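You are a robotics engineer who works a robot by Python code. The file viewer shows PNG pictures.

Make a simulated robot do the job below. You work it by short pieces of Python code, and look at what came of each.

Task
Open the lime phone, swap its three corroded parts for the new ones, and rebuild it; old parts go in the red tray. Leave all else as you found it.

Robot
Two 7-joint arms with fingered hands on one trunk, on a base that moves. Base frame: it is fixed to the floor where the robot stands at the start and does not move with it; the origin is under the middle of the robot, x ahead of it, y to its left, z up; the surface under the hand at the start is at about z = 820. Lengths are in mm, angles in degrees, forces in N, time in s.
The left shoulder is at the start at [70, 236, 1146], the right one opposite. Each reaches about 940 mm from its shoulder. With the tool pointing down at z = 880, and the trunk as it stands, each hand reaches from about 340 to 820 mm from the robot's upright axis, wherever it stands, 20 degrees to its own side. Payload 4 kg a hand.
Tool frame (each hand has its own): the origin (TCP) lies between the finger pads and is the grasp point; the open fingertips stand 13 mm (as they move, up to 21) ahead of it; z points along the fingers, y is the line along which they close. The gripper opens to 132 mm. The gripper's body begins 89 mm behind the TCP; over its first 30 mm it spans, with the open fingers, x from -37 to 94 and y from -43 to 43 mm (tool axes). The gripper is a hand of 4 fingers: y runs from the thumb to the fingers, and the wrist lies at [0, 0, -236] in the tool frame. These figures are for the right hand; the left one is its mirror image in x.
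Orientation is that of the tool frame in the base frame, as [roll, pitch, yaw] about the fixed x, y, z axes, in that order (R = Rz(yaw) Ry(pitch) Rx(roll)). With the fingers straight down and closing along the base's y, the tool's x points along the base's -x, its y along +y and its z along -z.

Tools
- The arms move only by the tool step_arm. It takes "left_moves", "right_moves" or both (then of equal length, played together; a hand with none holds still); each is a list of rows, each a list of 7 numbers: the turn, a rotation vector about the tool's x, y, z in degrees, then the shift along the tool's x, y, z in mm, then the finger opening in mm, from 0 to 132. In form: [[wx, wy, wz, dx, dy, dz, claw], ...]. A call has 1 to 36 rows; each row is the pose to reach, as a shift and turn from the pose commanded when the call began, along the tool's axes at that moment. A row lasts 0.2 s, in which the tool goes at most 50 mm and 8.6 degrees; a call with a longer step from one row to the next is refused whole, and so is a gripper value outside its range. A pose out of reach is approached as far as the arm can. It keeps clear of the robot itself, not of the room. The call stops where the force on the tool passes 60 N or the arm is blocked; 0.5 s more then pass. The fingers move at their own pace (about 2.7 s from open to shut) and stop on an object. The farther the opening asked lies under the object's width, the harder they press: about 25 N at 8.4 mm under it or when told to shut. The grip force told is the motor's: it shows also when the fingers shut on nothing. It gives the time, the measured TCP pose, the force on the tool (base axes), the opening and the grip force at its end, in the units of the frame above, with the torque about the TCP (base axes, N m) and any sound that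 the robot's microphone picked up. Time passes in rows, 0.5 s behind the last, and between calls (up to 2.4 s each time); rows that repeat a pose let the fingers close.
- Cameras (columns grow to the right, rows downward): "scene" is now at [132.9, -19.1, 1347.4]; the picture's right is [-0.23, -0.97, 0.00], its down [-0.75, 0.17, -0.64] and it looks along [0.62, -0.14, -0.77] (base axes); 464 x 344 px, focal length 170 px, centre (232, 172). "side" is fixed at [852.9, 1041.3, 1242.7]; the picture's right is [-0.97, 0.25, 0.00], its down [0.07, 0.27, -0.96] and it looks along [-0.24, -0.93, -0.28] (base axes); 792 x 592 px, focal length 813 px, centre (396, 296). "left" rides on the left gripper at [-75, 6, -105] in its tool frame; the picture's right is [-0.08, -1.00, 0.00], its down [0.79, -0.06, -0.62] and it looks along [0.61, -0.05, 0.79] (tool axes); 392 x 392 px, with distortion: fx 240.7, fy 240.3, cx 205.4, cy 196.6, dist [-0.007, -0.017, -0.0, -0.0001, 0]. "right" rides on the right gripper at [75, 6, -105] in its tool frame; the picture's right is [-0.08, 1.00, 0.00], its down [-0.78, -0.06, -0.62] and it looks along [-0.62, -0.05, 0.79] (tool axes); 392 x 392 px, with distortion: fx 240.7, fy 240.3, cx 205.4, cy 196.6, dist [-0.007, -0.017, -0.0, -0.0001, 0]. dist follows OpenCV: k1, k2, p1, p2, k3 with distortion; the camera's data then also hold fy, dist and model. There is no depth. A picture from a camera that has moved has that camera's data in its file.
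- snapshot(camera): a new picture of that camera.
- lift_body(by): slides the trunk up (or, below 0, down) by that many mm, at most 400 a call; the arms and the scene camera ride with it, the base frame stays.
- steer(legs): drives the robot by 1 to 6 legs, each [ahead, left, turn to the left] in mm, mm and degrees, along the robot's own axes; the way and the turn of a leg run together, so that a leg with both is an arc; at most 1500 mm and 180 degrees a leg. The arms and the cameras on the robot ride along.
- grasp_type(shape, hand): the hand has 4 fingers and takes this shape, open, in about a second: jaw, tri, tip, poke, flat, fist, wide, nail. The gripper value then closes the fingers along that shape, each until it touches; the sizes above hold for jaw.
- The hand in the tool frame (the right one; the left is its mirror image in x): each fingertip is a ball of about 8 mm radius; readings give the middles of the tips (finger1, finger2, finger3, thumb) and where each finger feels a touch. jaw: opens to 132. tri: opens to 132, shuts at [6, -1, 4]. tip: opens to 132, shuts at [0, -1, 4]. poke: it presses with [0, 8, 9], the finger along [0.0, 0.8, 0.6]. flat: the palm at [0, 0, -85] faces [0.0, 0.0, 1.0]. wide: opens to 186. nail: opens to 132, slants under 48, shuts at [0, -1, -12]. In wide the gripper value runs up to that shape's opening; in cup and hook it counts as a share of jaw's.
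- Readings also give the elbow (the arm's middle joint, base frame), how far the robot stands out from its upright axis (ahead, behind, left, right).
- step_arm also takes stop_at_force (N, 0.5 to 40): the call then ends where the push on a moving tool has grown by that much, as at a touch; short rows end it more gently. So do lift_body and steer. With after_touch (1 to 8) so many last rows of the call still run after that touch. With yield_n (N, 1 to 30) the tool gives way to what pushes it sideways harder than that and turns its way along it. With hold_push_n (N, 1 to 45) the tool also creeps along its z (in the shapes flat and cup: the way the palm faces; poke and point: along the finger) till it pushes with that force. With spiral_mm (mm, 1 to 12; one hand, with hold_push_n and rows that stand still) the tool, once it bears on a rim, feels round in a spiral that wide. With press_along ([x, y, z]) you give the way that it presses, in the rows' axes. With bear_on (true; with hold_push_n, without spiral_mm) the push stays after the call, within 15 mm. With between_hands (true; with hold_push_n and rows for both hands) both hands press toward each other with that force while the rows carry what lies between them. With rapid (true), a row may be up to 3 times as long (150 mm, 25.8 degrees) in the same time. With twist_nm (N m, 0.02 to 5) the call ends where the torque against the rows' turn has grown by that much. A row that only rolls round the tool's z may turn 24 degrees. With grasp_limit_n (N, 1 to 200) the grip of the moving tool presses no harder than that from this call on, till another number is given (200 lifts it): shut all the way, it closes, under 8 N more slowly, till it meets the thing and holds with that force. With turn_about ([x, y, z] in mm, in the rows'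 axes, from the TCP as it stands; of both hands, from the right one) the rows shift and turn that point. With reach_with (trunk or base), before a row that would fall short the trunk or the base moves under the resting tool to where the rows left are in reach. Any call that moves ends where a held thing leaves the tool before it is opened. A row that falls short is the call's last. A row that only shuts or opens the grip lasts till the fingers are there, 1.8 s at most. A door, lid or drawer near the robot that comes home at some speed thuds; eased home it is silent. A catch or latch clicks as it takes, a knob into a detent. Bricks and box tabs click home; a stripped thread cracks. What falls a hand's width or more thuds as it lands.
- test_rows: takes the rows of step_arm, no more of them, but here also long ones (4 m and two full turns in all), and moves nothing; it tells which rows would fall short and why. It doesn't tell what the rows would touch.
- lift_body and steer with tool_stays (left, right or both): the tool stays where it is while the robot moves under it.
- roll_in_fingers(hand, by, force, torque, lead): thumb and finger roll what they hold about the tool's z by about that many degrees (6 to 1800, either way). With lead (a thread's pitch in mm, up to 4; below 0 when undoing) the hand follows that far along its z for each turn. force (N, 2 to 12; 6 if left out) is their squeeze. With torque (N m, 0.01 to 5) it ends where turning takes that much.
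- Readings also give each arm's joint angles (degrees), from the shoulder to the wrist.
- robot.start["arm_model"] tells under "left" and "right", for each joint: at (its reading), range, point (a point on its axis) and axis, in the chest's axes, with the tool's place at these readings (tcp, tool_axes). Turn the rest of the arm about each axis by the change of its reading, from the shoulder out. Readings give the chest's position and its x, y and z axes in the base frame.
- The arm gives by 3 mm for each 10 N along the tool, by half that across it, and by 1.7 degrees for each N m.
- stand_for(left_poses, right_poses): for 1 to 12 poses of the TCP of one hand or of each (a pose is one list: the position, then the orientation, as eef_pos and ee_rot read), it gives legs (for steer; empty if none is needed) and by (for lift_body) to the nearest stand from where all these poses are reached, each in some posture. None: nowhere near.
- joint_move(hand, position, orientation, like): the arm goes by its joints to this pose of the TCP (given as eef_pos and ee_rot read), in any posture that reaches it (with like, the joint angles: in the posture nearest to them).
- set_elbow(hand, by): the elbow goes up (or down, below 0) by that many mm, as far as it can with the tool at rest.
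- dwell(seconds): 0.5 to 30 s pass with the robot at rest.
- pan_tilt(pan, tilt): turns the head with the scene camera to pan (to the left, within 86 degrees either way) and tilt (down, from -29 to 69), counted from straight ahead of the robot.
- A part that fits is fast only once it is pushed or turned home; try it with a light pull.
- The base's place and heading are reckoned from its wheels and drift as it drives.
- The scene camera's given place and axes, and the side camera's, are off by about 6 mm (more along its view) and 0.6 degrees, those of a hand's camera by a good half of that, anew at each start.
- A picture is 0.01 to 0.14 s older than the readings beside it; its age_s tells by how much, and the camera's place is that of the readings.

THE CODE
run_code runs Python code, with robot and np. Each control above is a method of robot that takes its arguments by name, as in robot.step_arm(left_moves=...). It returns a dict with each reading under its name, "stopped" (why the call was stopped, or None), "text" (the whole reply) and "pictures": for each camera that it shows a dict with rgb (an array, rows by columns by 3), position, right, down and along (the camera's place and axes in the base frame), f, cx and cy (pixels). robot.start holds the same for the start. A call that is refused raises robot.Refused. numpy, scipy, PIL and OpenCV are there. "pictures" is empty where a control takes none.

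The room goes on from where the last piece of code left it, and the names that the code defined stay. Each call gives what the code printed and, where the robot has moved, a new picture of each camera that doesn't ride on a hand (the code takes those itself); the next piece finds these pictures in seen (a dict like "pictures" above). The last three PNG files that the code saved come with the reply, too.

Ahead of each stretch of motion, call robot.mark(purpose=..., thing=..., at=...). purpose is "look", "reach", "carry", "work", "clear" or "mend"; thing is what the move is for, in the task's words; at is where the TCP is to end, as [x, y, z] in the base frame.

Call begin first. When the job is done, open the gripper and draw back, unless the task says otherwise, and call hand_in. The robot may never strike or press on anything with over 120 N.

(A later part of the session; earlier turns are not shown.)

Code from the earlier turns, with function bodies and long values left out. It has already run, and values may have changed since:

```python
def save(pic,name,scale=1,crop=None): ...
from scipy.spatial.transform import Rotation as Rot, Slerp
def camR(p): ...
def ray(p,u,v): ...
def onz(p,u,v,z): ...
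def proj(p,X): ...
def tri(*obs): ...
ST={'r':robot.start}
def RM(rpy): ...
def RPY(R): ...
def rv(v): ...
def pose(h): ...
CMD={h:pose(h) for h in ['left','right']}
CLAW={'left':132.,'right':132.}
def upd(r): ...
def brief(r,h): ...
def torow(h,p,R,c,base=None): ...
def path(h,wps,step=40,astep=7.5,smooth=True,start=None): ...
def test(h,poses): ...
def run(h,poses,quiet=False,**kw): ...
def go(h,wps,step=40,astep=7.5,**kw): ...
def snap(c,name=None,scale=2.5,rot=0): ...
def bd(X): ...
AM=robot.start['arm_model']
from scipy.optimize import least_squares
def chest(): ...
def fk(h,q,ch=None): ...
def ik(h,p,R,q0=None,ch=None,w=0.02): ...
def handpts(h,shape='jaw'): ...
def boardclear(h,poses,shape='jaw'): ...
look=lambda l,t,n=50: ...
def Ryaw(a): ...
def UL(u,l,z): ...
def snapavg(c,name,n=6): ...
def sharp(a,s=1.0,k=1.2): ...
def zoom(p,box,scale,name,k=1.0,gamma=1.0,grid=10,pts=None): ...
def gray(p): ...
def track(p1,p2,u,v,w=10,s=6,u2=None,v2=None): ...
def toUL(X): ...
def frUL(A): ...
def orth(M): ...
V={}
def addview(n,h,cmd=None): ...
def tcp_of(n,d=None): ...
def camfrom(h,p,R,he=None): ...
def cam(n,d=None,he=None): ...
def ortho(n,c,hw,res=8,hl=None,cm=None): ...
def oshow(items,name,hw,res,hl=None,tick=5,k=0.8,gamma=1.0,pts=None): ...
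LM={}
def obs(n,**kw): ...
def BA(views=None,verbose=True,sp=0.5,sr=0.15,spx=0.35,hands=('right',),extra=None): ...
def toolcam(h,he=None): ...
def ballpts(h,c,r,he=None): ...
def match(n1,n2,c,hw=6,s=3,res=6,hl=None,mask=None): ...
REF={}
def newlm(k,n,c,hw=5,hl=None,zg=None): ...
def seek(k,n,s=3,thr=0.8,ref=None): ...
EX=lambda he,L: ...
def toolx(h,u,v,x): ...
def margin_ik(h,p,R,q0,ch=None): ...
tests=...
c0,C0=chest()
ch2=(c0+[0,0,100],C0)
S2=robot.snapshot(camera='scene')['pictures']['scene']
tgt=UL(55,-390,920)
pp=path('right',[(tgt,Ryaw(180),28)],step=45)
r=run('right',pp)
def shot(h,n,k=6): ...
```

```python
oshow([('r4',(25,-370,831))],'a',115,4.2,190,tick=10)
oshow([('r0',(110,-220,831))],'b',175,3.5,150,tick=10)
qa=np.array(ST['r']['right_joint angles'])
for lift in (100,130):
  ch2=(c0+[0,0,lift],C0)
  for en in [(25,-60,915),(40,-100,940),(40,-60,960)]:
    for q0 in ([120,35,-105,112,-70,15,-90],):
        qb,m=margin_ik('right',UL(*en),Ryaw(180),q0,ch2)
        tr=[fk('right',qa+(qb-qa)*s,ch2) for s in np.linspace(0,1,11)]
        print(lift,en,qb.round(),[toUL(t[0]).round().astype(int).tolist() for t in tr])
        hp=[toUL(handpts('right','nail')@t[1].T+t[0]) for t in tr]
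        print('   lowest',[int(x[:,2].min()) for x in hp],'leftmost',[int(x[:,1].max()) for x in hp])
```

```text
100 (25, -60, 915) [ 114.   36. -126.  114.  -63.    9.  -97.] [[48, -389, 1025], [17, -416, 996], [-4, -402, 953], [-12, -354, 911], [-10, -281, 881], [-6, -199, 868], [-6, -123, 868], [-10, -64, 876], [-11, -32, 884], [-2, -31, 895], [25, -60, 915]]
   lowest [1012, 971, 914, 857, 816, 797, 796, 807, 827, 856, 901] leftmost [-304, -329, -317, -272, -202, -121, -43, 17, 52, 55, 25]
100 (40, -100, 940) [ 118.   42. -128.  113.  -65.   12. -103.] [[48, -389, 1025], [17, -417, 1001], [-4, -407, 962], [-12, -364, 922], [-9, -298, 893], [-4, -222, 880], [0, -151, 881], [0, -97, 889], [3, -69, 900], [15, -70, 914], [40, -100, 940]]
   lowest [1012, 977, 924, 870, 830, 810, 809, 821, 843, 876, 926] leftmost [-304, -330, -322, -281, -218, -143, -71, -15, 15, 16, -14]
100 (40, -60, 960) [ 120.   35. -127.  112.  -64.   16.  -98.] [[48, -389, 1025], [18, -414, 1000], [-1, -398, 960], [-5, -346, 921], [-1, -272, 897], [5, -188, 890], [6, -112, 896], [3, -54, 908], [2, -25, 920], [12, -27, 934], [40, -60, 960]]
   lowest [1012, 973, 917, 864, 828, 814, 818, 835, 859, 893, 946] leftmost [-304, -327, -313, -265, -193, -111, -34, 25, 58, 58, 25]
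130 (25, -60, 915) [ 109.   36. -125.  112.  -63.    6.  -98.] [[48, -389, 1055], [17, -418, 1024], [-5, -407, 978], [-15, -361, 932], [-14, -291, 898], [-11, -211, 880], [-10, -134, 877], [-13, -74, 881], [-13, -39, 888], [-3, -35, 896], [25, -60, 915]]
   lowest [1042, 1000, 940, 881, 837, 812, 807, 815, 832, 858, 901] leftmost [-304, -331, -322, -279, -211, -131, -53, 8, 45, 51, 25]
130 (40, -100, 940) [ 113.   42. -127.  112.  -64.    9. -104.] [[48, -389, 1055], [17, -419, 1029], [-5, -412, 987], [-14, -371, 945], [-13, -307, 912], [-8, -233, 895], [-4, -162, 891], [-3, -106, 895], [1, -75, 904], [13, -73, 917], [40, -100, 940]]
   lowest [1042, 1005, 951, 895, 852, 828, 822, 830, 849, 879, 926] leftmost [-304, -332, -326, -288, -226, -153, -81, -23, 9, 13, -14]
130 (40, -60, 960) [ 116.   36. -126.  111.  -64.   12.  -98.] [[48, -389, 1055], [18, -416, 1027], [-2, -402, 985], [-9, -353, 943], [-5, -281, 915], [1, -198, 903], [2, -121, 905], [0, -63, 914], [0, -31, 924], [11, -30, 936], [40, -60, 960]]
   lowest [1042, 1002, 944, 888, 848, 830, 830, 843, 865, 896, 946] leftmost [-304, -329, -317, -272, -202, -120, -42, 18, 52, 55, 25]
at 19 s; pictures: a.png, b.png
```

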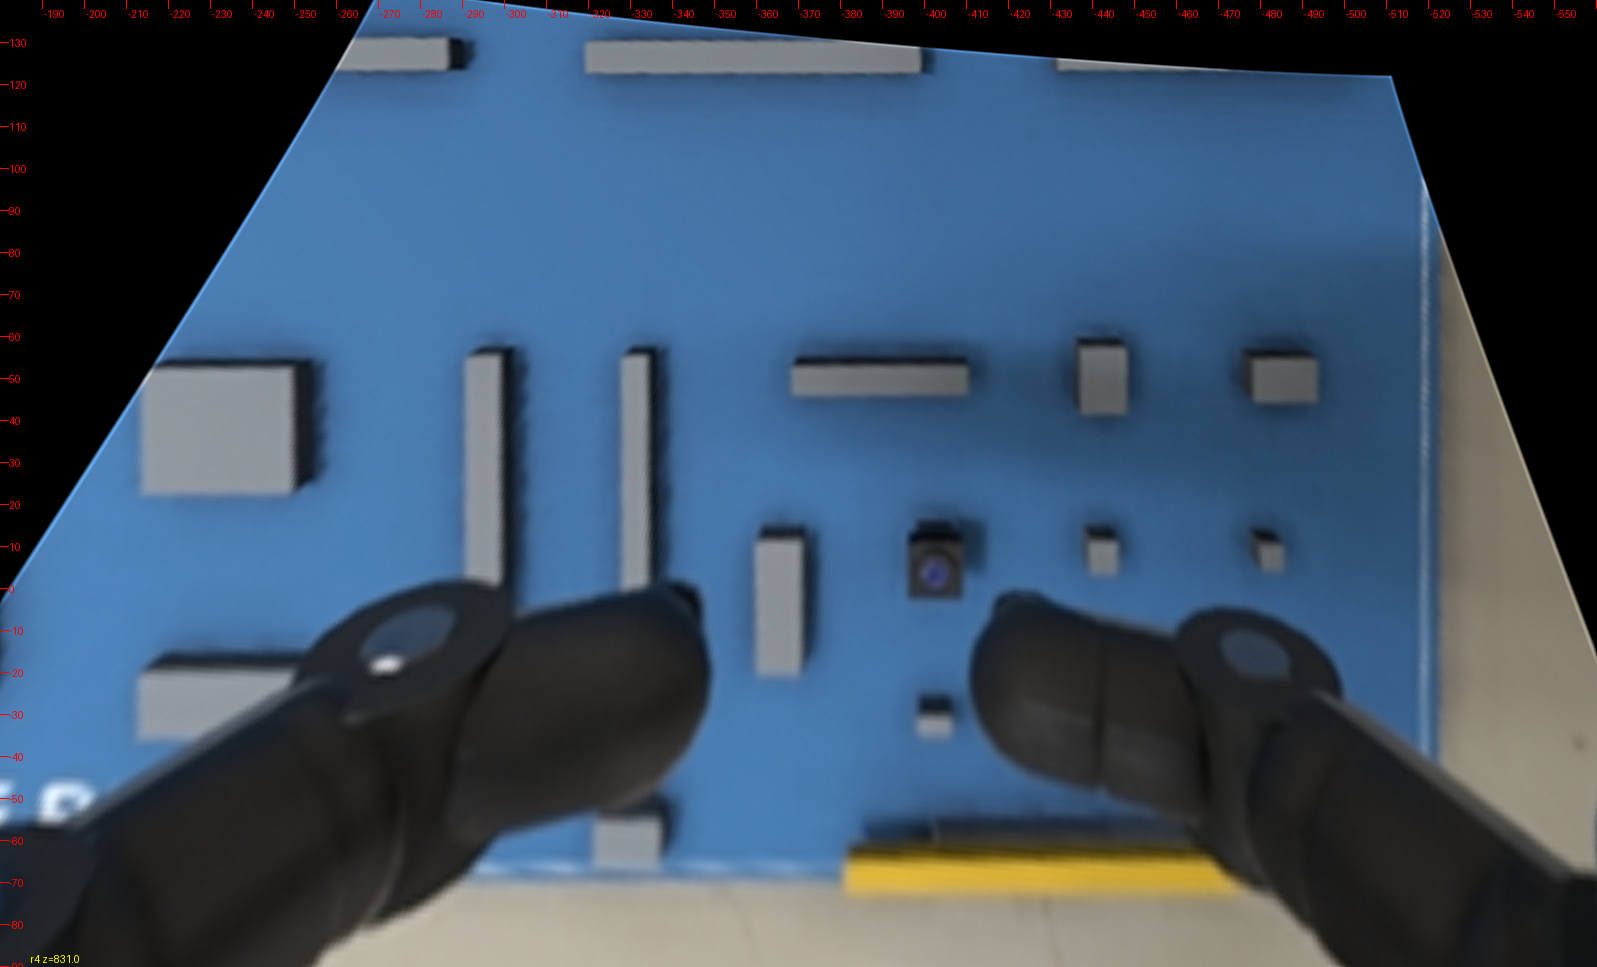

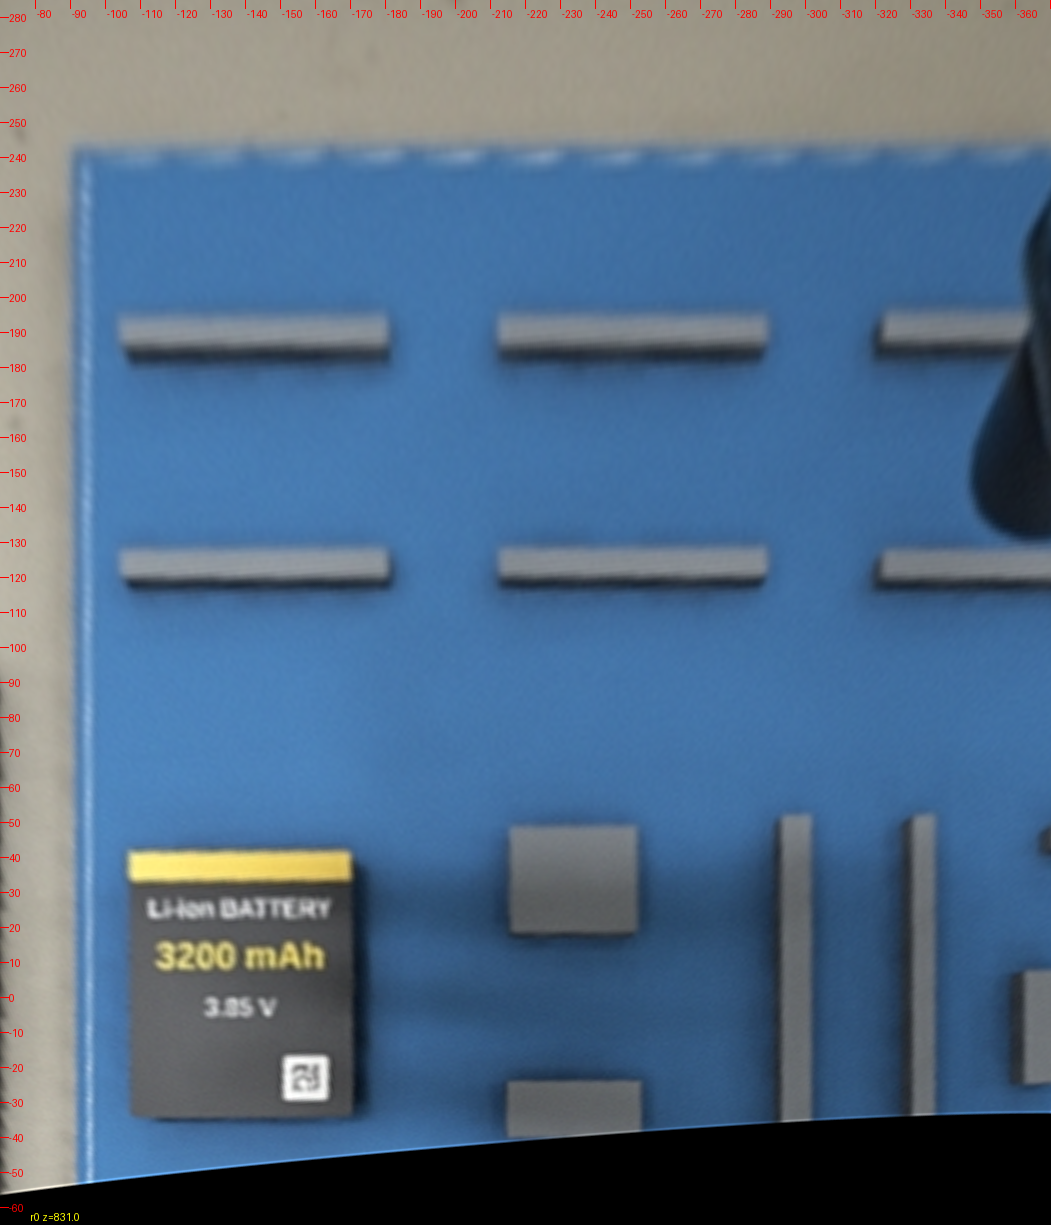

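```python
res=[]
for lift in (130,160):
  ch2=(c0+[0,0,lift],C0)
  for u in (0,60):
   for l in (-150,-250,-350):
    for z in (960,1000):
      for j1 in (70,90,110):
        qb,e=ik('right',UL(u,l,z),Ryaw(180),[j1,60,-j1-12,108,-70,12,-125],ch2,w=0.05)
        if e>1 or qb[1]>88: continue
        tr=[fk('right',qa+(qb-qa)*s,ch2) for s in np.linspace(0,1,11)]
        hp=np.array([toUL(handpts('right','nail')@t[1].T+t[0]) for t in tr]); T=np.array([toUL(t[0]) for t in tr])
        rg=np.array(AM['right']['range']); m=np.minimum(qb-rg[:,0],rg[:,1]-qb).min()
        res.append((int(hp[...,2].min()),int(T[:,2].min()-z),lift,u,l,z,qb.round().tolist(),int(m),int(hp[...,1].max()),int(T[:,1].min())))
for x in sorted(res,key=lambda x:-x[0]):
    if x[1]>-48: print(x)
```

```text
(923, -9, 160, 0, -350, 960, [99.0, 83.0, -106.0, 109.0, -83.0, -1.0, -144.0], 1, -264, -471)
(923, -9, 160, 0, -350, 960, [99.0, 83.0, -106.0, 109.0, -83.0, -1.0, -144.0], 1, -264, -471)
(920, -36, 160, 0, -250, 1000, [112.0, 71.0, -115.0, 119.0, -83.0, 4.0, -124.0], 1, -159, -439)
(920, -36, 160, 0, -250, 1000, [112.0, 71.0, -116.0, 119.0, -83.0, 4.0, -124.0], 1, -159, -439)
(920, -38, 160, 0, -350, 1000, [136.0, 80.0, -141.0, 111.0, -83.0, 5.0, -142.0], 1, -248, -468)
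(920, -38, 160, 0, -350, 1000, [136.0, 80.0, -141.0, 111.0, -83.0, 5.0, -142.0], 1, -248, -468)
(920, -38, 160, 0, -350, 1000, [136.0, 80.0, -141.0, 111.0, -83.0, 5.0, -142.0], 1, -248, -468)
(915, -39, 160, 0, -250, 1000, [118.0, 71.0, -122.0, 119.0, -81.0, 5.0, -124.0], 3, -154, -439)
(912, -17, 160, 0, -350, 960, [114.0, 82.0, -123.0, 110.0, -80.0, 0.0, -144.0], 3, -262, -474)
(912, -45, 160, 60, -350, 1000, [114.0, 73.0, -120.0, 98.0, -83.0, 6.0, -147.0], 1, -254, -470)
(912, -46, 160, 60, -350, 1000, [115.0, 73.0, -120.0, 98.0, -83.0, 6.0, -147.0], 1, -254, -470)
(908, -21, 160, 60, -350, 960, [94.0, 74.0, -101.0, 96.0, -83.0, 0.0, -149.0], 1, -264, -475)
(907, -18, 160, 0, -250, 960, [94.0, 72.0, -101.0, 117.0, -83.0, -2.0, -126.0], 1, -164, -441)
(906, -19, 160, 0, -250, 960, [96.0, 72.0, -103.0, 117.0, -82.0, -2.0, -126.0], 1, -164, -442)
(904, -43, 160, 0, -150, 1000, [103.0, 58.0, -105.0, 121.0, -83.0, 4.0, -107.0], 1, -62, -419)
(904, -43, 160, 0, -150, 1000, [103.0, 58.0, -105.0, 121.0, -83.0, 4.0, -107.0], 1, -62, -419)
(904, -23, 160, 60, -350, 960, [97.0, 74.0, -105.0, 96.0, -82.0, 1.0, -149.0], 2, -264, -475)
(894, -47, 160, 0, -150, 1000, [114.0, 55.0, -119.0, 122.0, -75.0, 7.0, -106.0], 8, -47, -418)
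(891, -29, 160, 60, -250, 960, [93.0, 65.0, -99.0, 103.0, -83.0, -0.0, -132.0], 1, -164, -448)
(890, -30, 130, 0, -350, 960, [129.0, 81.0, -134.0, 111.0, -83.0, 3.0, -143.0], 1, -253, -471)
(890, -30, 130, 0, -350, 960, [129.0, 81.0, -134.0, 111.0, -83.0, 3.0, -143.0], 1, -253, -471)
(890, -30, 130, 0, -350, 960, [129.0, 81.0, -134.0, 111.0, -83.0, 3.0, -143.0], 1, -253, -471)
(888, -28, 160, 0, -250, 960, [113.0, 70.0, -125.0, 118.0, -75.0, 1.0, -124.0], 8, -155, -443)
(887, -31, 130, 0, -250, 960, [108.0, 72.0, -112.0, 119.0, -83.0, 3.0, -124.0], 1, -163, -440)
(887, -31, 130, 0, -250, 960, [108.0, 72.0, -112.0, 119.0, -83.0, 3.0, -124.0], 1, -163, -440)
(886, -31, 160, 60, -250, 960, [97.0, 65.0, -105.0, 104.0, -81.0, 1.0, -132.0], 3, -164, -448)
(885, -30, 160, 0, -150, 960, [92.0, 58.0, -99.0, 119.0, -83.0, -2.0, -109.0], 1, -64, -425)
(883, -31, 160, 0, -150, 960, [96.0, 58.0, -104.0, 119.0, -81.0, -2.0, -109.0], 3, -64, -425)
(881, -38, 130, 60, -350, 960, [110.0, 74.0, -115.0, 97.0, -83.0, 5.0, -148.0], 1, -258, -472)
(881, -38, 130, 60, -350, 960, [110.0, 74.0, -115.0, 97.0, -83.0, 5.0, -148.0], 1, -258, -472)
(880, -36, 160, 60, -350, 960, [114.0, 72.0, -127.0, 97.0, -75.0, 6.0, -146.0], 8, -249, -470)
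(879, -36, 130, 0, -250, 960, [117.0, 70.0, -123.0, 119.0, -79.0, 4.0, -124.0], 4, -154, -440)
(871, -43, 130, 60, -250, 960, [103.0, 65.0, -108.0, 105.0, -83.0, 4.0, -131.0], 1, -164, -446)
(871, -44, 130, 60, -250, 960, [103.0, 65.0, -108.0, 105.0, -83.0, 4.0, -131.0], 1, -164, -446)
(871, -41, 160, 60, -150, 960, [92.0, 53.0, -98.0, 105.0, -83.0, -1.0, -118.0], 1, -64, -434)
(870, -39, 130, 0, -150, 960, [101.0, 58.0, -104.0, 121.0, -83.0, 2.0, -108.0], 1, -64, -420)
(870, -39, 130, 0, -150, 960, [101.0, 58.0, -104.0, 121.0, -83.0, 2.0, -108.0], 1, -64, -420)
(870, -46, 130, 60, -350, 960, [117.0, 72.0, -126.0, 98.0, -80.0, 7.0, -147.0], 4, -249, -468)
(870, -34, 160, 0, -150, 960, [109.0, 55.0, -121.0, 120.0, -71.0, 2.0, -107.0], 12, -48, -421)
(867, -42, 160, 60, -150, 960, [96.0, 52.0, -104.0, 106.0, -80.0, 1.0, -117.0], 4, -64, -433)
(867, -43, 160, 60, -250, 960, [111.0, 62.0, -125.0, 105.0, -72.0, 5.0, -130.0], 11, -149, -446)
(858, -43, 130, 0, -150, 960, [113.0, 55.0, -120.0, 122.0, -74.0, 5.0, -106.0], 9, -47, -419)
(853, -46, 160, 60, -150, 960, [108.0, 50.0, -121.0, 107.0, -70.0, 6.0, -115.0], 13, -49, -428)
at 19 s; pictures: none, as the robot has not moved
```

```python
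ch2=(c0+[0,0,160],C0)
for nm,p,R in [('cam',UL(65,27,848),Ryaw(180)),('camC',UL(65,27,848),Ryaw(270)),('bat',UL(-10,0,848),Ryaw(180)),('sub',UL(-68,0,848),Ryaw(270)),('tray',np.array([610,460,850.]),Ryaw(180)),('trayC',np.array([610,460,850.]),Ryaw(270))]:
    q,m=margin_ik('left',p,R,[120,30,-105,100,-65,10,90],ch2); print(nm,q.round(),m.round())
robot.mark(purpose='reach',thing='camera lens cover',at=list(map(float,UL(0,-250,1000))))
r=upd(robot.lift_body(by=160)); brief(r,'right'); brief(r,'left'); print(r['right_joint angles'],r['chest position'])
for h in CMD: CMD[h]=(CMD[h][0]+[0,0,160],CMD[h][1])
```

```text
cam [  83.  -17. -113.   50.  -69.    8.   60.] 6.0
camC [  83.  -17. -113.   50.  -70.    8.  150.] 6.0
bat [  84.  -14. -112.   70.  -69.    1.   75.] 9.0
sub [  77.   -9. -102.   81.  -78.  -11.  171.] 1.0
tray [  89.   41. -123.   54.  -60.   18.    9.] 24.0
trayC [  89.   41. -123.   54.  -61.   18.   99.] 23.0
right t 21.5 stop None pos [451.3, -529.3, 1081.1] rot [-179.9, 0.3, -9.6] F [1.3, 0.1, 0.7] M [0.0, 0.01, 0.02] w 27.8 g 0.0
left t 21.5 stop None pos [453.0, 37.3, 1145.3] rot [-180.0, -22.2, -9.7] F [-0.3, 0.0, -0.4] M [0.01, 0.02, -0.01] w 131.6 g 0.1
[-20.8, 122.1, 7.4, 99.7, -68.5, 26.6, -147.4] [4.0, -2.4, 1303.8]
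at 22 s; pictures: scene, side
```

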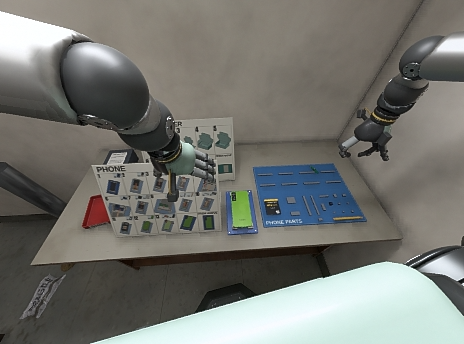

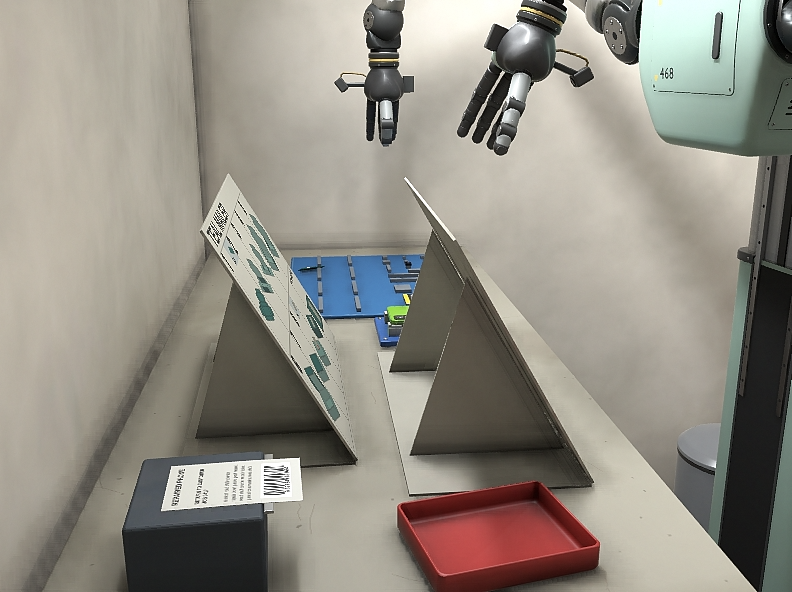

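```python
tgt=UL(0,-250,1000)
try:
    r=upd(robot.joint_move(hand='right',position=[float(x) for x in tgt],orientation=[float(x) for x in RPY(Ryaw(180))],like=[112,71,-116,119,-81,4,-124]))
    brief(r,'right'); print(r['right_joint angles'],tgt); CMD['right']=(tgt,Ryaw(180))
except robot.Refused as e: print('refused',e)
```

```text
right t 27.0 stop None pos [422.7, -382.8, 1000.1] rot [-179.8, 0.0, -9.9] F [0.6, 0.4, 0.3] M [-0.01, 0.02, 0.01] w 27.8 g 0.1
[115.7, 71.5, -118.8, 120.1, -82.1, 4.6, -123.2] [ 422.5  -381.85 1000.  ]
at 27 s; pictures: scene, side
```

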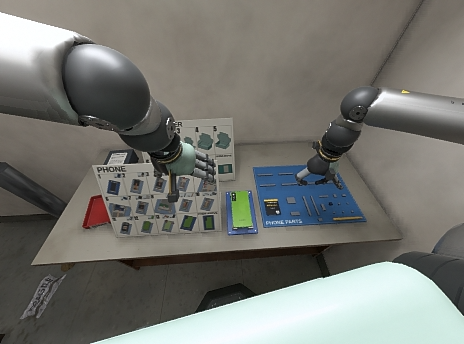

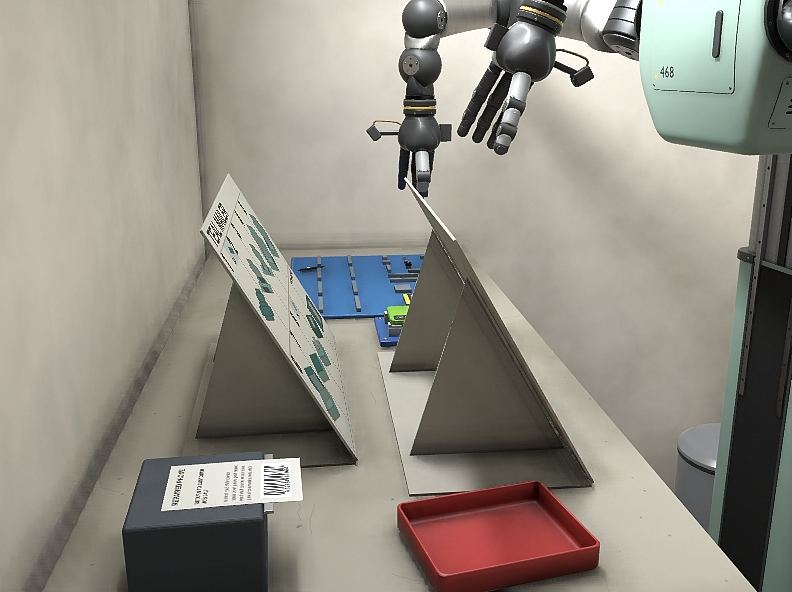

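```python
shot('right','r5')
def run2(pl,pr,**kw):
    n=max(len(pl),len(pr)); pl=pl+[pl[-1]]*(n-len(pl)); pr=pr+[pr[-1]]*(n-len(pr))
    r=upd(robot.step_arm(left_moves=[torow('left',*q) for q in pl],right_moves=[torow('right',*q) for q in pr],**kw))
    for h,pp in (('left',pl),('right',pr)):
        CLAW[h]=pp[-1][2]; CMD[h]=pose(h) if r['stopped'] else (pp[-1][0].copy(),pp[-1][1].copy()); brief(r,h)
    return r
RB=Ryaw(180.3)
tgt=UL(52.3,26.8,864)
pr=path('right',[(UL(40,-40,895),RB,22),(UL(52.3,15,870),RB,20),(tgt,RB,20)],step=40)
pl=path('left',[([455,170,1140],Ryaw(180),132)],step=40)
print(test('right',pr).split('\n')[0],test('left',pl).split('\n')[0])
robot.mark(purpose='reach',thing='camera lens cover',at=list(map(float,tgt)))
r=run2(pl,pr); print(r['right_fingertips'],r['right_joint angles'],tgt)
shot('right','r6'); zoom('r6',(0,0,392,392),3,'a',grid=20); zoom('r6',(140,110,270,230),11,'b',gamma=0.7)
```

```text
every row is in reach every row is in reach
left t 29.4 stop None pos [453.2, 171.3, 1143.3] rot [-179.9, -0.3, -9.8] F [-1.1, -0.3, 0.2] M [-0.01, 0.01, -0.01] w 131.6 g 0.0
    left joints allow a turn about the tool's z of: [250.0, -100.0]
    right joints allow a turn about the tool's z of: [280.0, -80.0]
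right t 29.4 stop None pos [518.9, -117.1, 864.5] rot [179.9, 0.3, -9.5] F [0.1, -0.5, -0.2] M [-0.01, -0.01, -0.02] w 20.5 g 0.1
    left joints allow a turn about the tool's z of: [250.0, -100.0]
    right joints allow a turn about the tool's z of: [280.0, -80.0]
[[23.0, 102.8, -11.8], [-0.3, 18.5, -11.2], [-23.2, 102.6, -12.2], [0.1, -19.9, -13.9]] [91.5, 23.0, -115.8, 93.3, -64.8, 0.0, -100.5] [ 521.09 -117.98  864.  ]
at 29 s; pictures: scene, side, a.png, b.png
```

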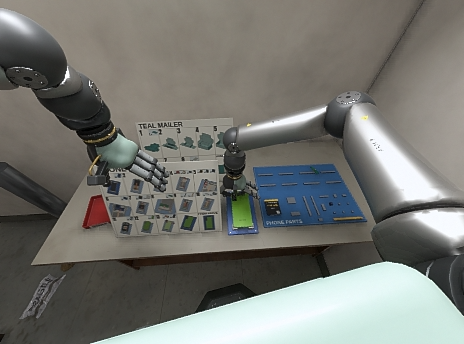

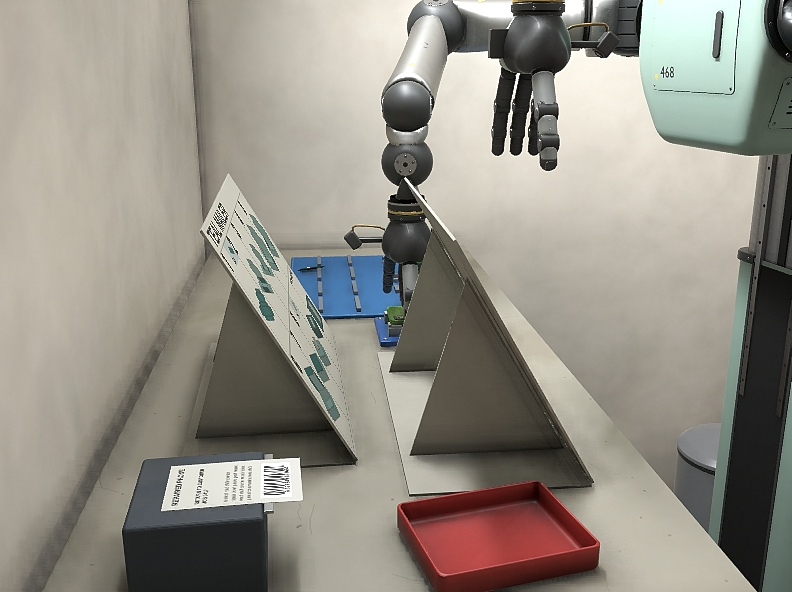

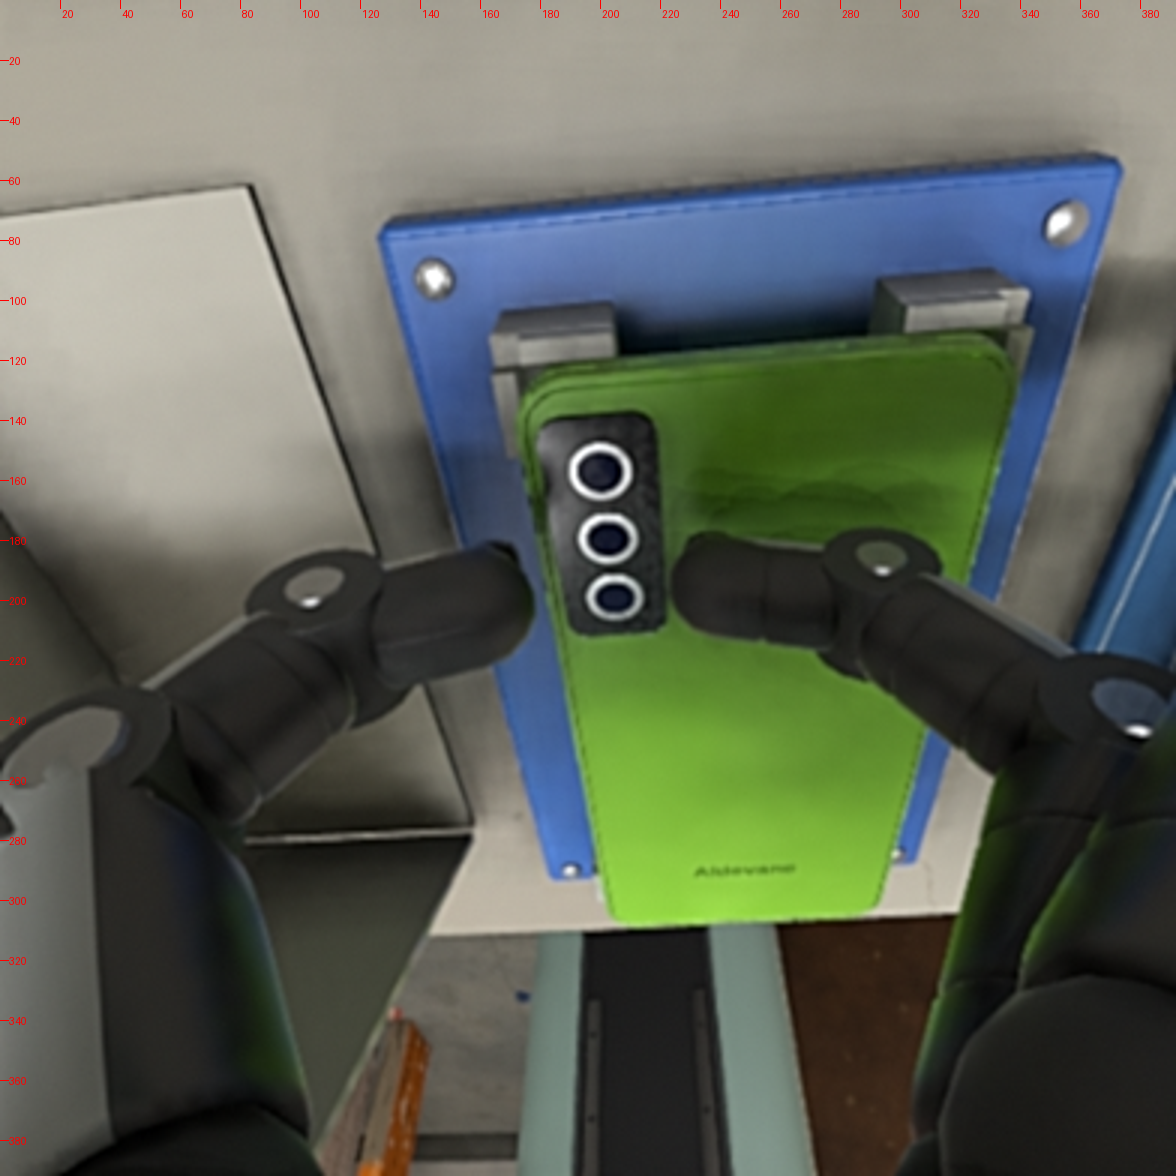

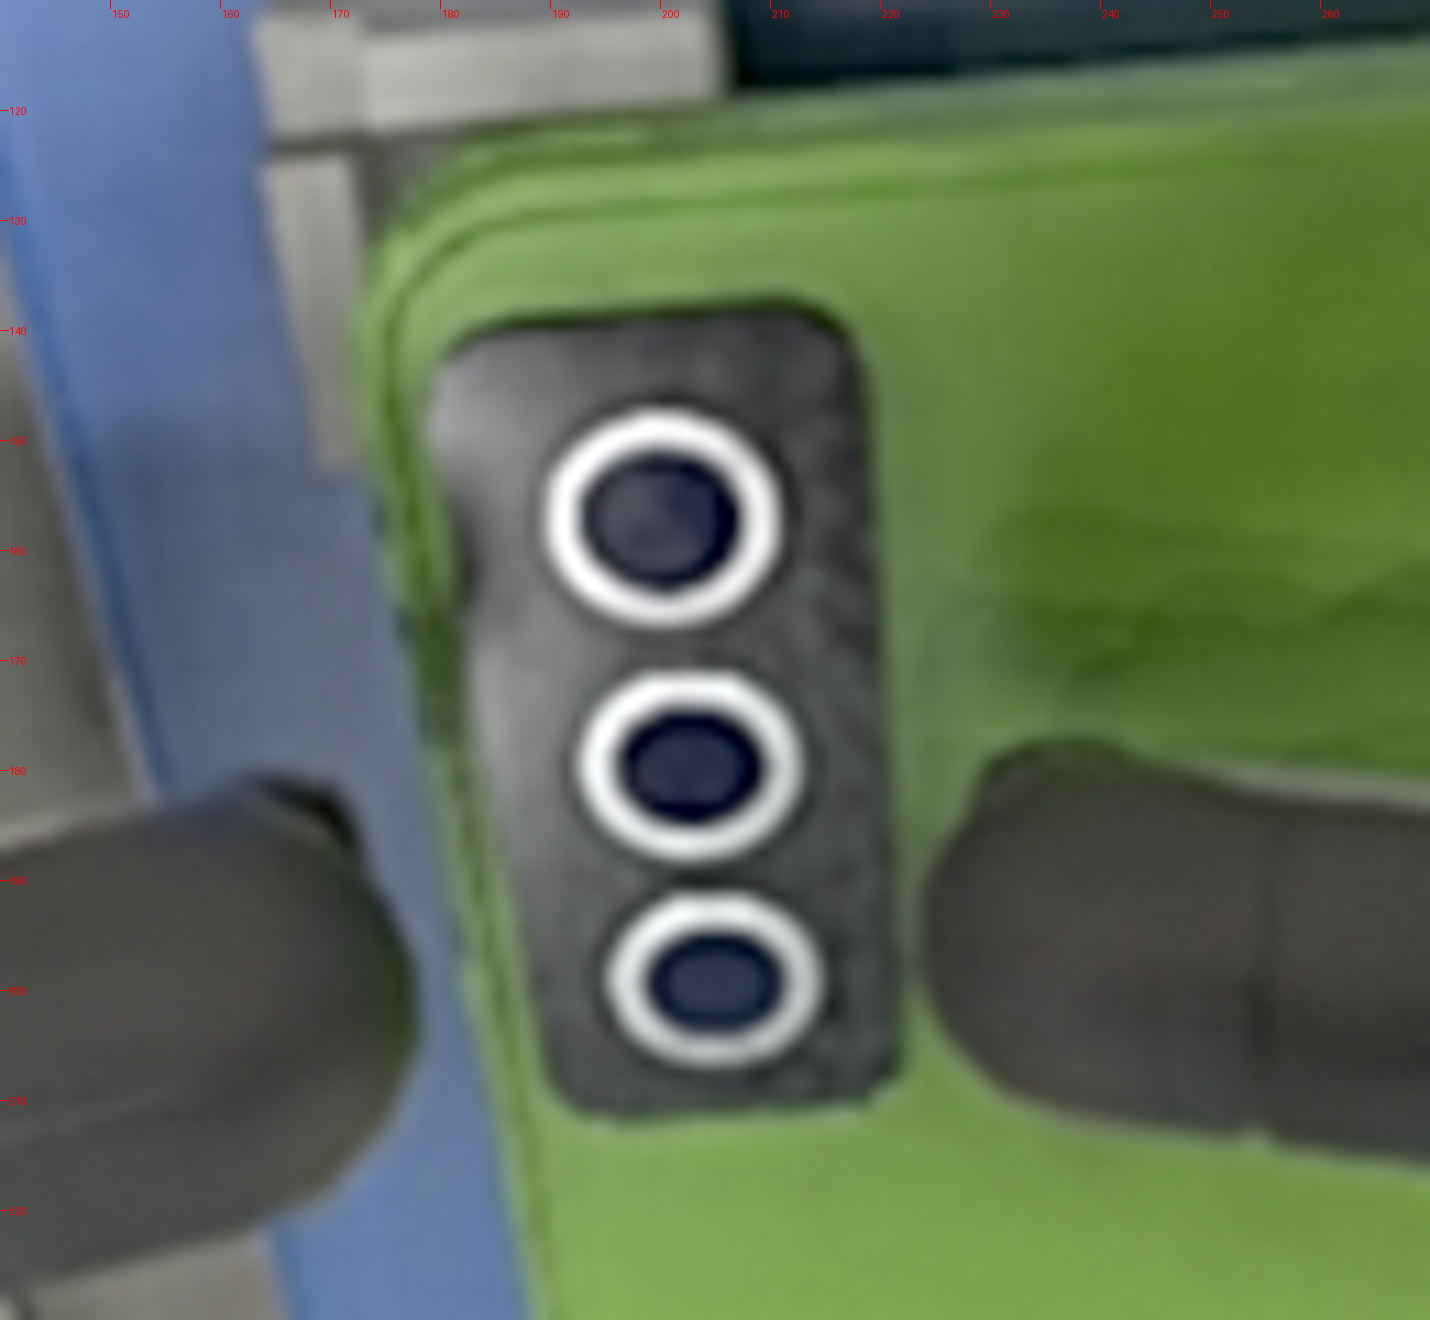

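```python
for k in ['sTL','sTR','sBL','le1','le2','le3']: REF[k]=('r3',5.5,5.5)
REF['logo']=('r3',4,15)
print([(k,seek(k,'r6',s=4,thr=0.7)) for k in ['sTL','sTR','sBL','le1','le2','le3','logo']])
print(V['r6']['obs'])
zoom('r5',(0,0,392,392),3,'a',grid=20,pts=proj(cam('r5'),frUL(np.array(list(LM.values())))))
zoom('r6',(120,55,380,125),6,'b',pts=list(V['r6']['obs'].values()))
BA(extra=EX)
```

```text
[('sTL', 0.96), ('sTR', 0.87), ('sBL', 0.51), ('le1', 0.46), ('le2', 0.91), ('le3', 0.53), ('logo', 0.97)]
{'sTL': array([144.68,  92.54]), 'sTR': array([354.65,  74.23]), 'le2': array([202.6 , 179.42]), 'logo': array([247.87, 290.14])}
r0 d [ 0.21  0.2   0.07  0.04 -0.03 -0.05] rms 0.09 []
r1 d [ 0.25 -0.18  0.17 -0.    0.05 -0.34] rms 0.08 []
r2 d [-0.27 -0.17  0.39 -0.01 -0.07  0.06] rms 0.10 []
r3 d [-0.09  0.2   0.02  0.07 -0.05  0.26] rms 0.09 []
r6 d [-0.11 -0.05 -0.78  0.02  0.01 -0.05] rms 0.08 []
HE {'right': array([-6.1 ,  2.11,  8.  ,  0.42, -0.06,  0.44]), 'left': array([0., 0., 0., 0., 0., 0.])} sd [0.82 0.75 0.05 0.17 0.17 0.24]
at 29 s; pictures: a.png, b.png
```

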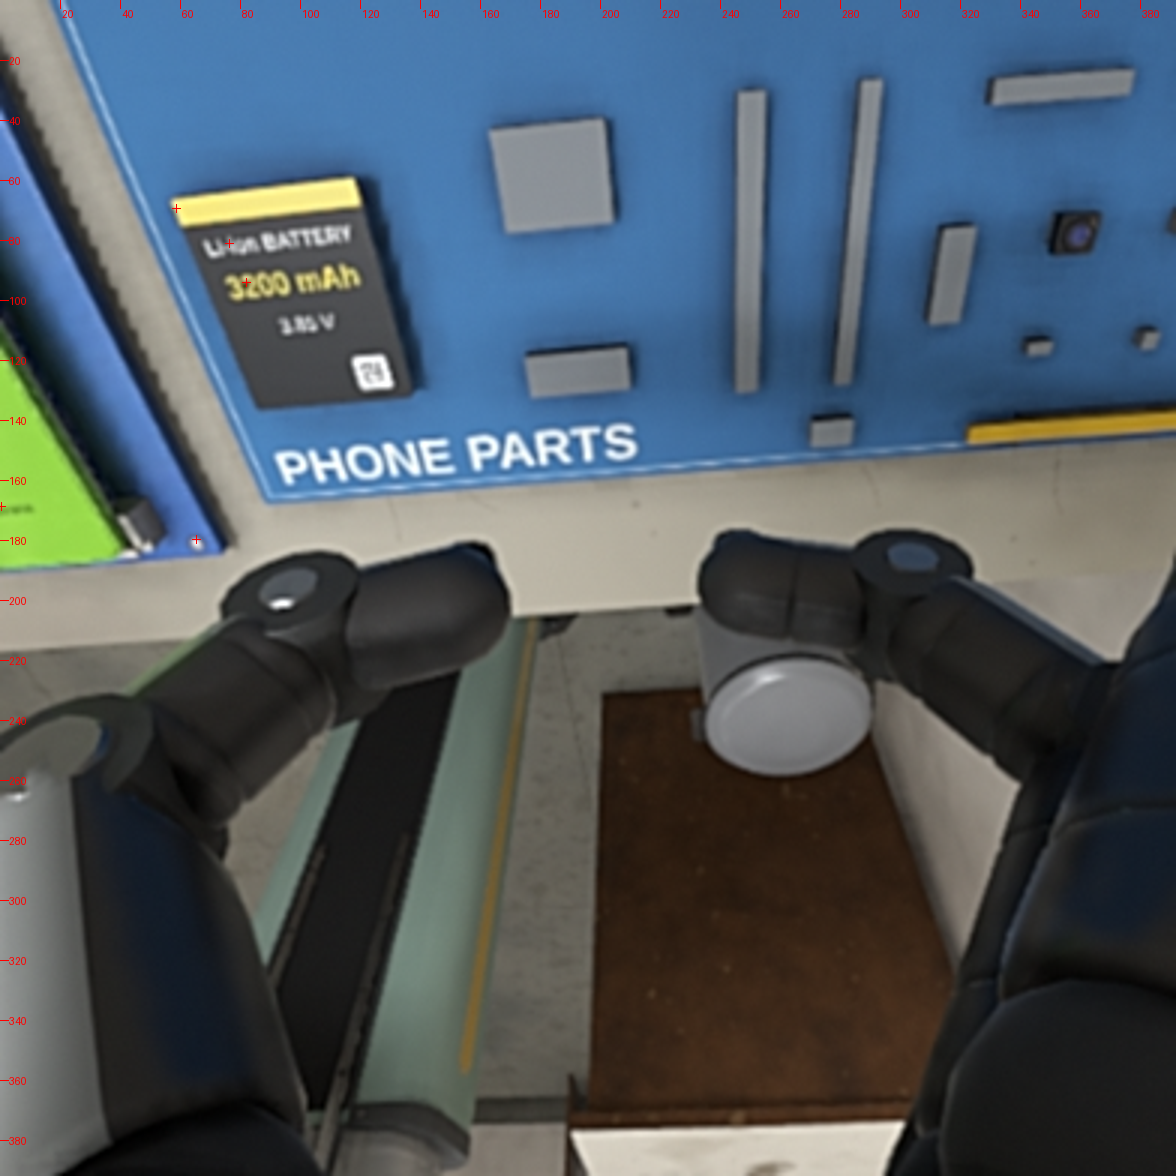

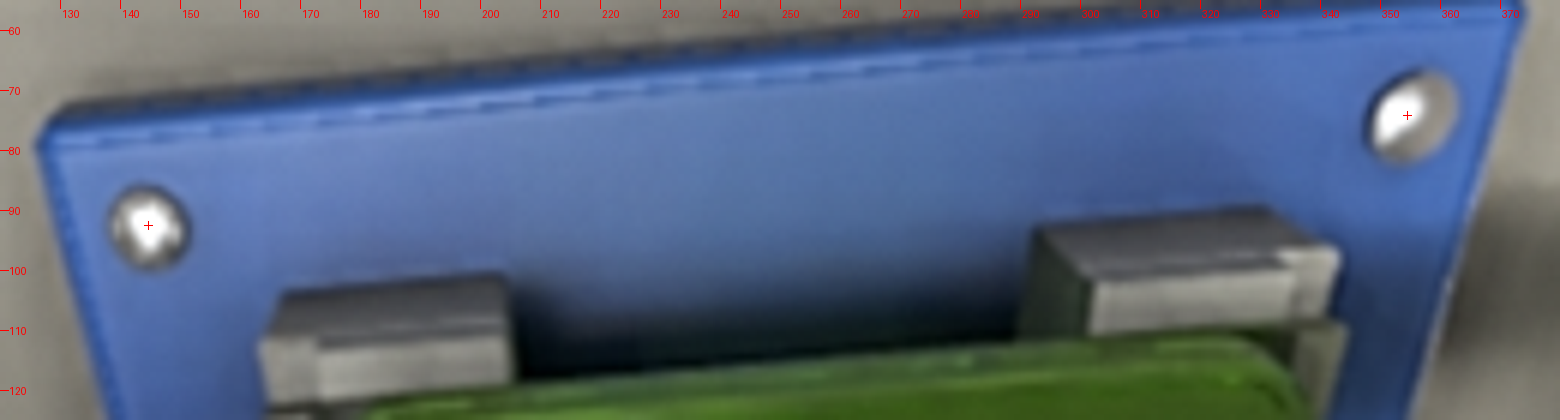

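```python
print(proj(toolcam('right'),[0,0,-12.3]))
obs('r6',le1=(200.2,157.0),le3=(204.9,198.9),le2=(202.7,179.5))
def EX(he,L):
    out=[]
    if 'right' in he:
        e=(proj(toolcam('right',he['right']),[0,0,-12.3])[0]-[201.0,198.4])/[0.5,1.0]; out+=list(e)+[(he['right'][2]-8)/1.5]
    return np.array(out+[0])
print([(k,seek(k,'r5',s=4)) for k in ['b32','bLi','bY','sBR']])
pads={'pMB1':(49.5,-215.5),'pMB2':(49.5,-252),'pMB3':(18.5,-252),'pF1':(52,-297),'pF2':(52,-333.5),'pLC':(7.5,-367),'pLC2':(-24.5,-367),'pSB1':(-23.5,-215),'pBr':(45.5,-370)}
for k,(u,l) in pads.items():
    newlm(k,'r5',(u,l,831),5,7,'pad'); print(k,[seek(k,n,s=6,thr=0.75) for n in ['r0','r4']])
newlm('cam','r5',(4,-403,835),8,8); print(seek('cam','r4',s=6))
newlm('PH','r5',(-62,-112,823),9,10,'mat'); print([seek('PH',n,s=5) for n in ['r1','r2']])
oshow([('r5',(0,-270,831))],'a',80,4.4,180,tick=10,pts=[LM[k] for k in LM])
```

```text
[[201.84 201.54]]
[('b32', 0.88), ('bLi', 0.88), ('bY', 0.98), ('sBR', 0.93)]
pMB1 [0.94, None]
pMB2 [0.92, 0.79]
pMB3 [0.9, 0.86]
pF1 [0.91, 0.73]
pF2 [0.93, 0.51]
pLC [0.91, 0.71]
pLC2 [0.84, 0.88]
pSB1 [0.88, 0.94]
pBr [0.8, 0.72]
0.21
[0.95, 0.94]
at 29 s; pictures: a.png
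```

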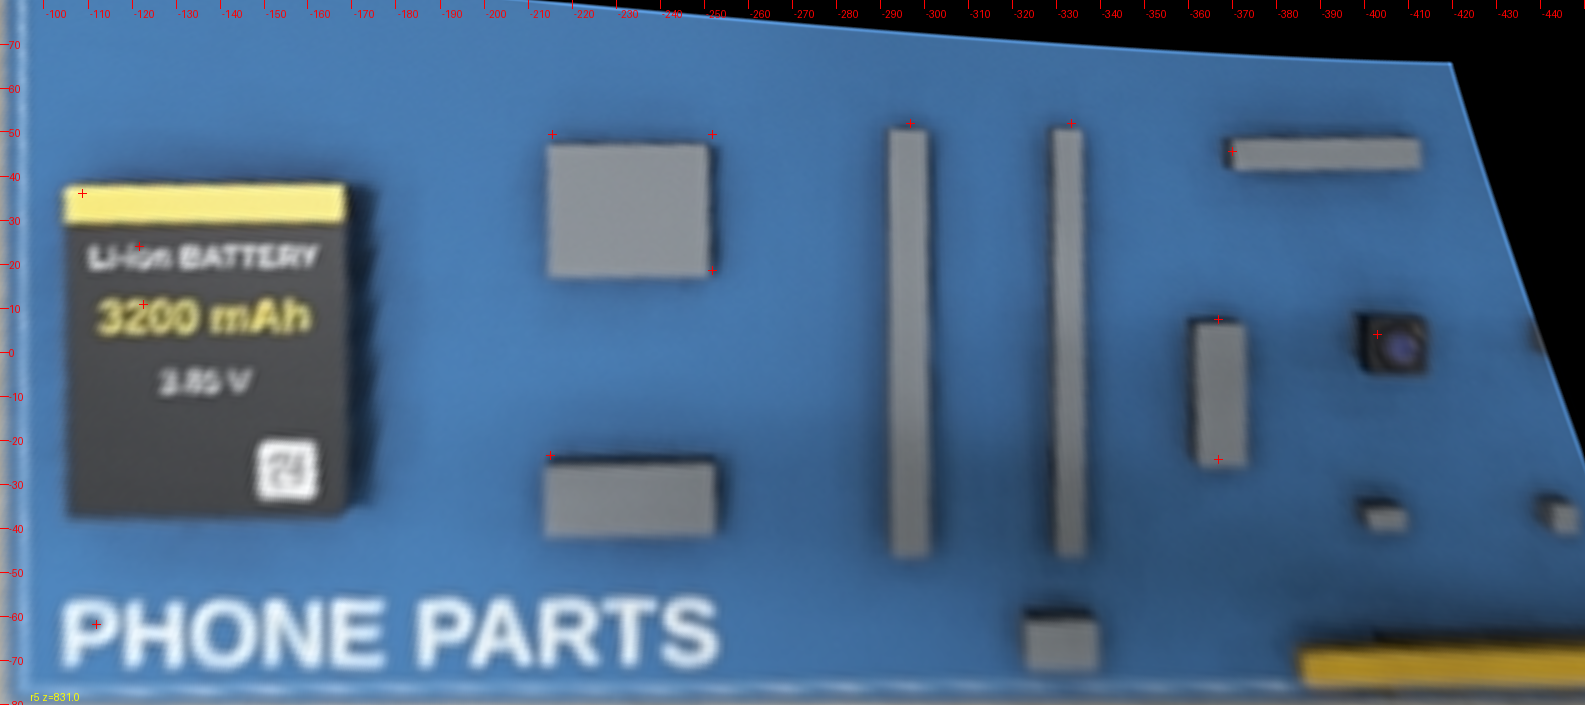

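```python
V['r4']['w']=0.4
BA(extra=EX,sp=0.7,sr=0.2)
for k in LM: print(k,LM[k])
print(proj(toolcam('right'),[0,0,-12.3]))
print(toUL(tcp_of('r6')[0]),RPY(tcp_of('r6')[1]))
```

```text
r0 d [ 0.35  0.18  0.22  0.01  0.   -0.07] rms 0.10 []
r1 d [ 0.25 -0.38  0.33 -0.03  0.09 -0.3 ] rms 0.08 []
r2 d [-0.35 -0.37  0.55 -0.04 -0.09  0.1 ] rms 0.09 []
r3 d [-0.18  0.4   0.05  0.09  0.02  0.3 ] rms 0.09 []
r4 d [-2.45  0.15  1.45  0.12  0.21  0.35] rms 0.10 []
r5 d [ 0.45 -0.12 -0.71 -0.03 -0.17 -0.17] rms 0.14 []
r6 d [-0.18  0.26 -0.77  0.04  0.08 -0.03] rms 0.07 []
HE {'right': array([-6.8 ,  2.38,  6.22,  0.46,  0.12,  0.35]), 'left': array([0., 0., 0., 0., 0., 0.])} sd [0.67 0.39 0.84 0.12 0.16 0.19]
sTR [ 90.1  -51.39 831.83]
sBR [-95.57 -53.15 831.82]
le1 [ 64.53  26.73 858.87]
le2 [ 51.52  26.65 858.88]
le3 [ 38.56  26.49 858.87]
sTL [ 89.26  53.75 831.83]
sBL [-96.29  52.08 831.83]
logo [-58.59   0.   856.78]
b32 [  10.73 -122.71  838.53]
bLi [  23.78 -121.71  838.53]
bY [  35.85 -108.65  838.53]
pMB1 [  50.76 -216.3   835.  ]
pMB2 [  50.81 -252.43  834.99]
pMB3 [  20.02 -252.39  835.  ]
pF1 [  53.21 -297.01  835.  ]
pF2 [  53.09 -333.16  835.  ]
pLC [   9.08 -366.17  835.  ]
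pLC2 [ -22.31 -365.29  834.99]
pSB1 [ -21.29 -215.8   835.  ]
pBr [  46.72 -368.97  835.  ]
cam [   4. -403.  835.]
PH [ -58.93 -113.98  827.02]
[[201.11 198.65]]
[ 52.07  27.03 863.23] [-179.98    0.09   -9.53]
at 29 s; pictures: none, as the robot has not moved
```

```python
def locate(n,keys=None,s=4,ref=None,sp=1.0,sz=1.5,sr=0.2,thr=0.8,redo=True,verbose=True):
    keys=keys or [k for k in REF if k not in GONE]
    for it in range(2):
        for k in keys:
            rf=ref if (ref and k in V[ref]['obs']) else None
            seek(k,n,s=s if it==0 else 2,thr=thr,ref=rf)
        ks=[k for k in V[n]['obs'] if k in LM]
        if not ks: print('no landmarks'); return None
        W=frUL(np.array([LM[k] for k in ks])); O=np.array([V[n]['obs'][k] for k in ks])
        f=lambda d: np.r_[d[:2]/sp,d[2]/sz,d[3:]/sr,(proj(cam(n,d),W)-O).ravel()/0.3]
        sol=least_squares(f,V[n]['d'],loss='soft_l1',f_scale=1.5); V[n]['d']=sol.x
    e=proj(cam(n),W)-O; p,R=tcp_of(n)
    if verbose: print(n,'UL',toUL(p),'cmd',toUL(V[n]['cmd'][0]),'drot',sol.x[3:],'res',{k:round(float(np.hypot(*q)),1) for k,q in zip(ks,e)})
    return toUL(p)
GONE=set()
def hold(h,n=3): return [(CMD[h][0].copy(),CMD[h][1].copy(),CLAW[h])]*n
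def push(h,F,n=5,claw=None,**kw):
    """press along tool z; keeps the lateral command, takes z from the reading"""
    p0,R0=CMD[h]; c=CLAW[h] if claw is None else claw
    r=upd(robot.step_arm(**{h+'_moves':[[0,0,0,0,0,0,float(c)]]*n},hold_push_n=F,**kw)); CLAW[h]=c
    z=R0[:,2]; CMD[h]=(p0+z*((pose(h)[0]-p0)@z+0.3*abs(np.array(r[h+'_contact_force'])@z)),R0)
    brief(r,h); return r
r=go('right',[(UL(51.7,26.5,857.0),RB,20)],step=4)
r=push('right',2,5); print(r['right_fingertips'])
shot('right','r7'); locate('r7',['sTL','sTR','le1','le2','le3','logo'],ref='r6')
zoom('r7',(140,110,270,230),11,'b',gamma=0.7)
```

```text
right t 31.2 stop None pos [520.5, -118.7, 857.7] rot [179.9, 0.3, -9.5] F [0.6, -0.1, 0.4] M [0.03, -0.02, -0.02] w 20.5 g 0.1
    right joints allow a turn about the tool's z of: [280.0, -80.0]
right t 32.5 stop None pos [519.5, -119.3, 853.7] rot [179.9, 0.3, -9.5] F [-0.3, -0.1, 1.5] M [-0.05, -0.01, -0.01] w 20.7 g 0.1
    left_mean force: [0.13, -0.05, -0.04]
    right_mean force: [0.2, -0.25, 0.44]
    right_touch: [-, [0.9, 17.0, -3.1], -, -]
    right joints allow a turn about the tool's z of: [280.0, -80.0]
[[23.0, 102.8, -11.8], [-0.3, 18.5, -11.2], [-23.2, 102.6, -12.2], [0.1, -19.9, -13.9]]
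r7 UL [ 52.12  26.39 852.81] cmd [ 51.7   26.5  853.25] drot [ 0.11 -0.01 -0.01] res {'sTL': 0.2, 'sTR': 0.1, 'le1': 0.1, 'le2': 0.1, 'le3': 0.1, 'logo': 0.0}
at 32 s; pictures: scene, side, b.png
```

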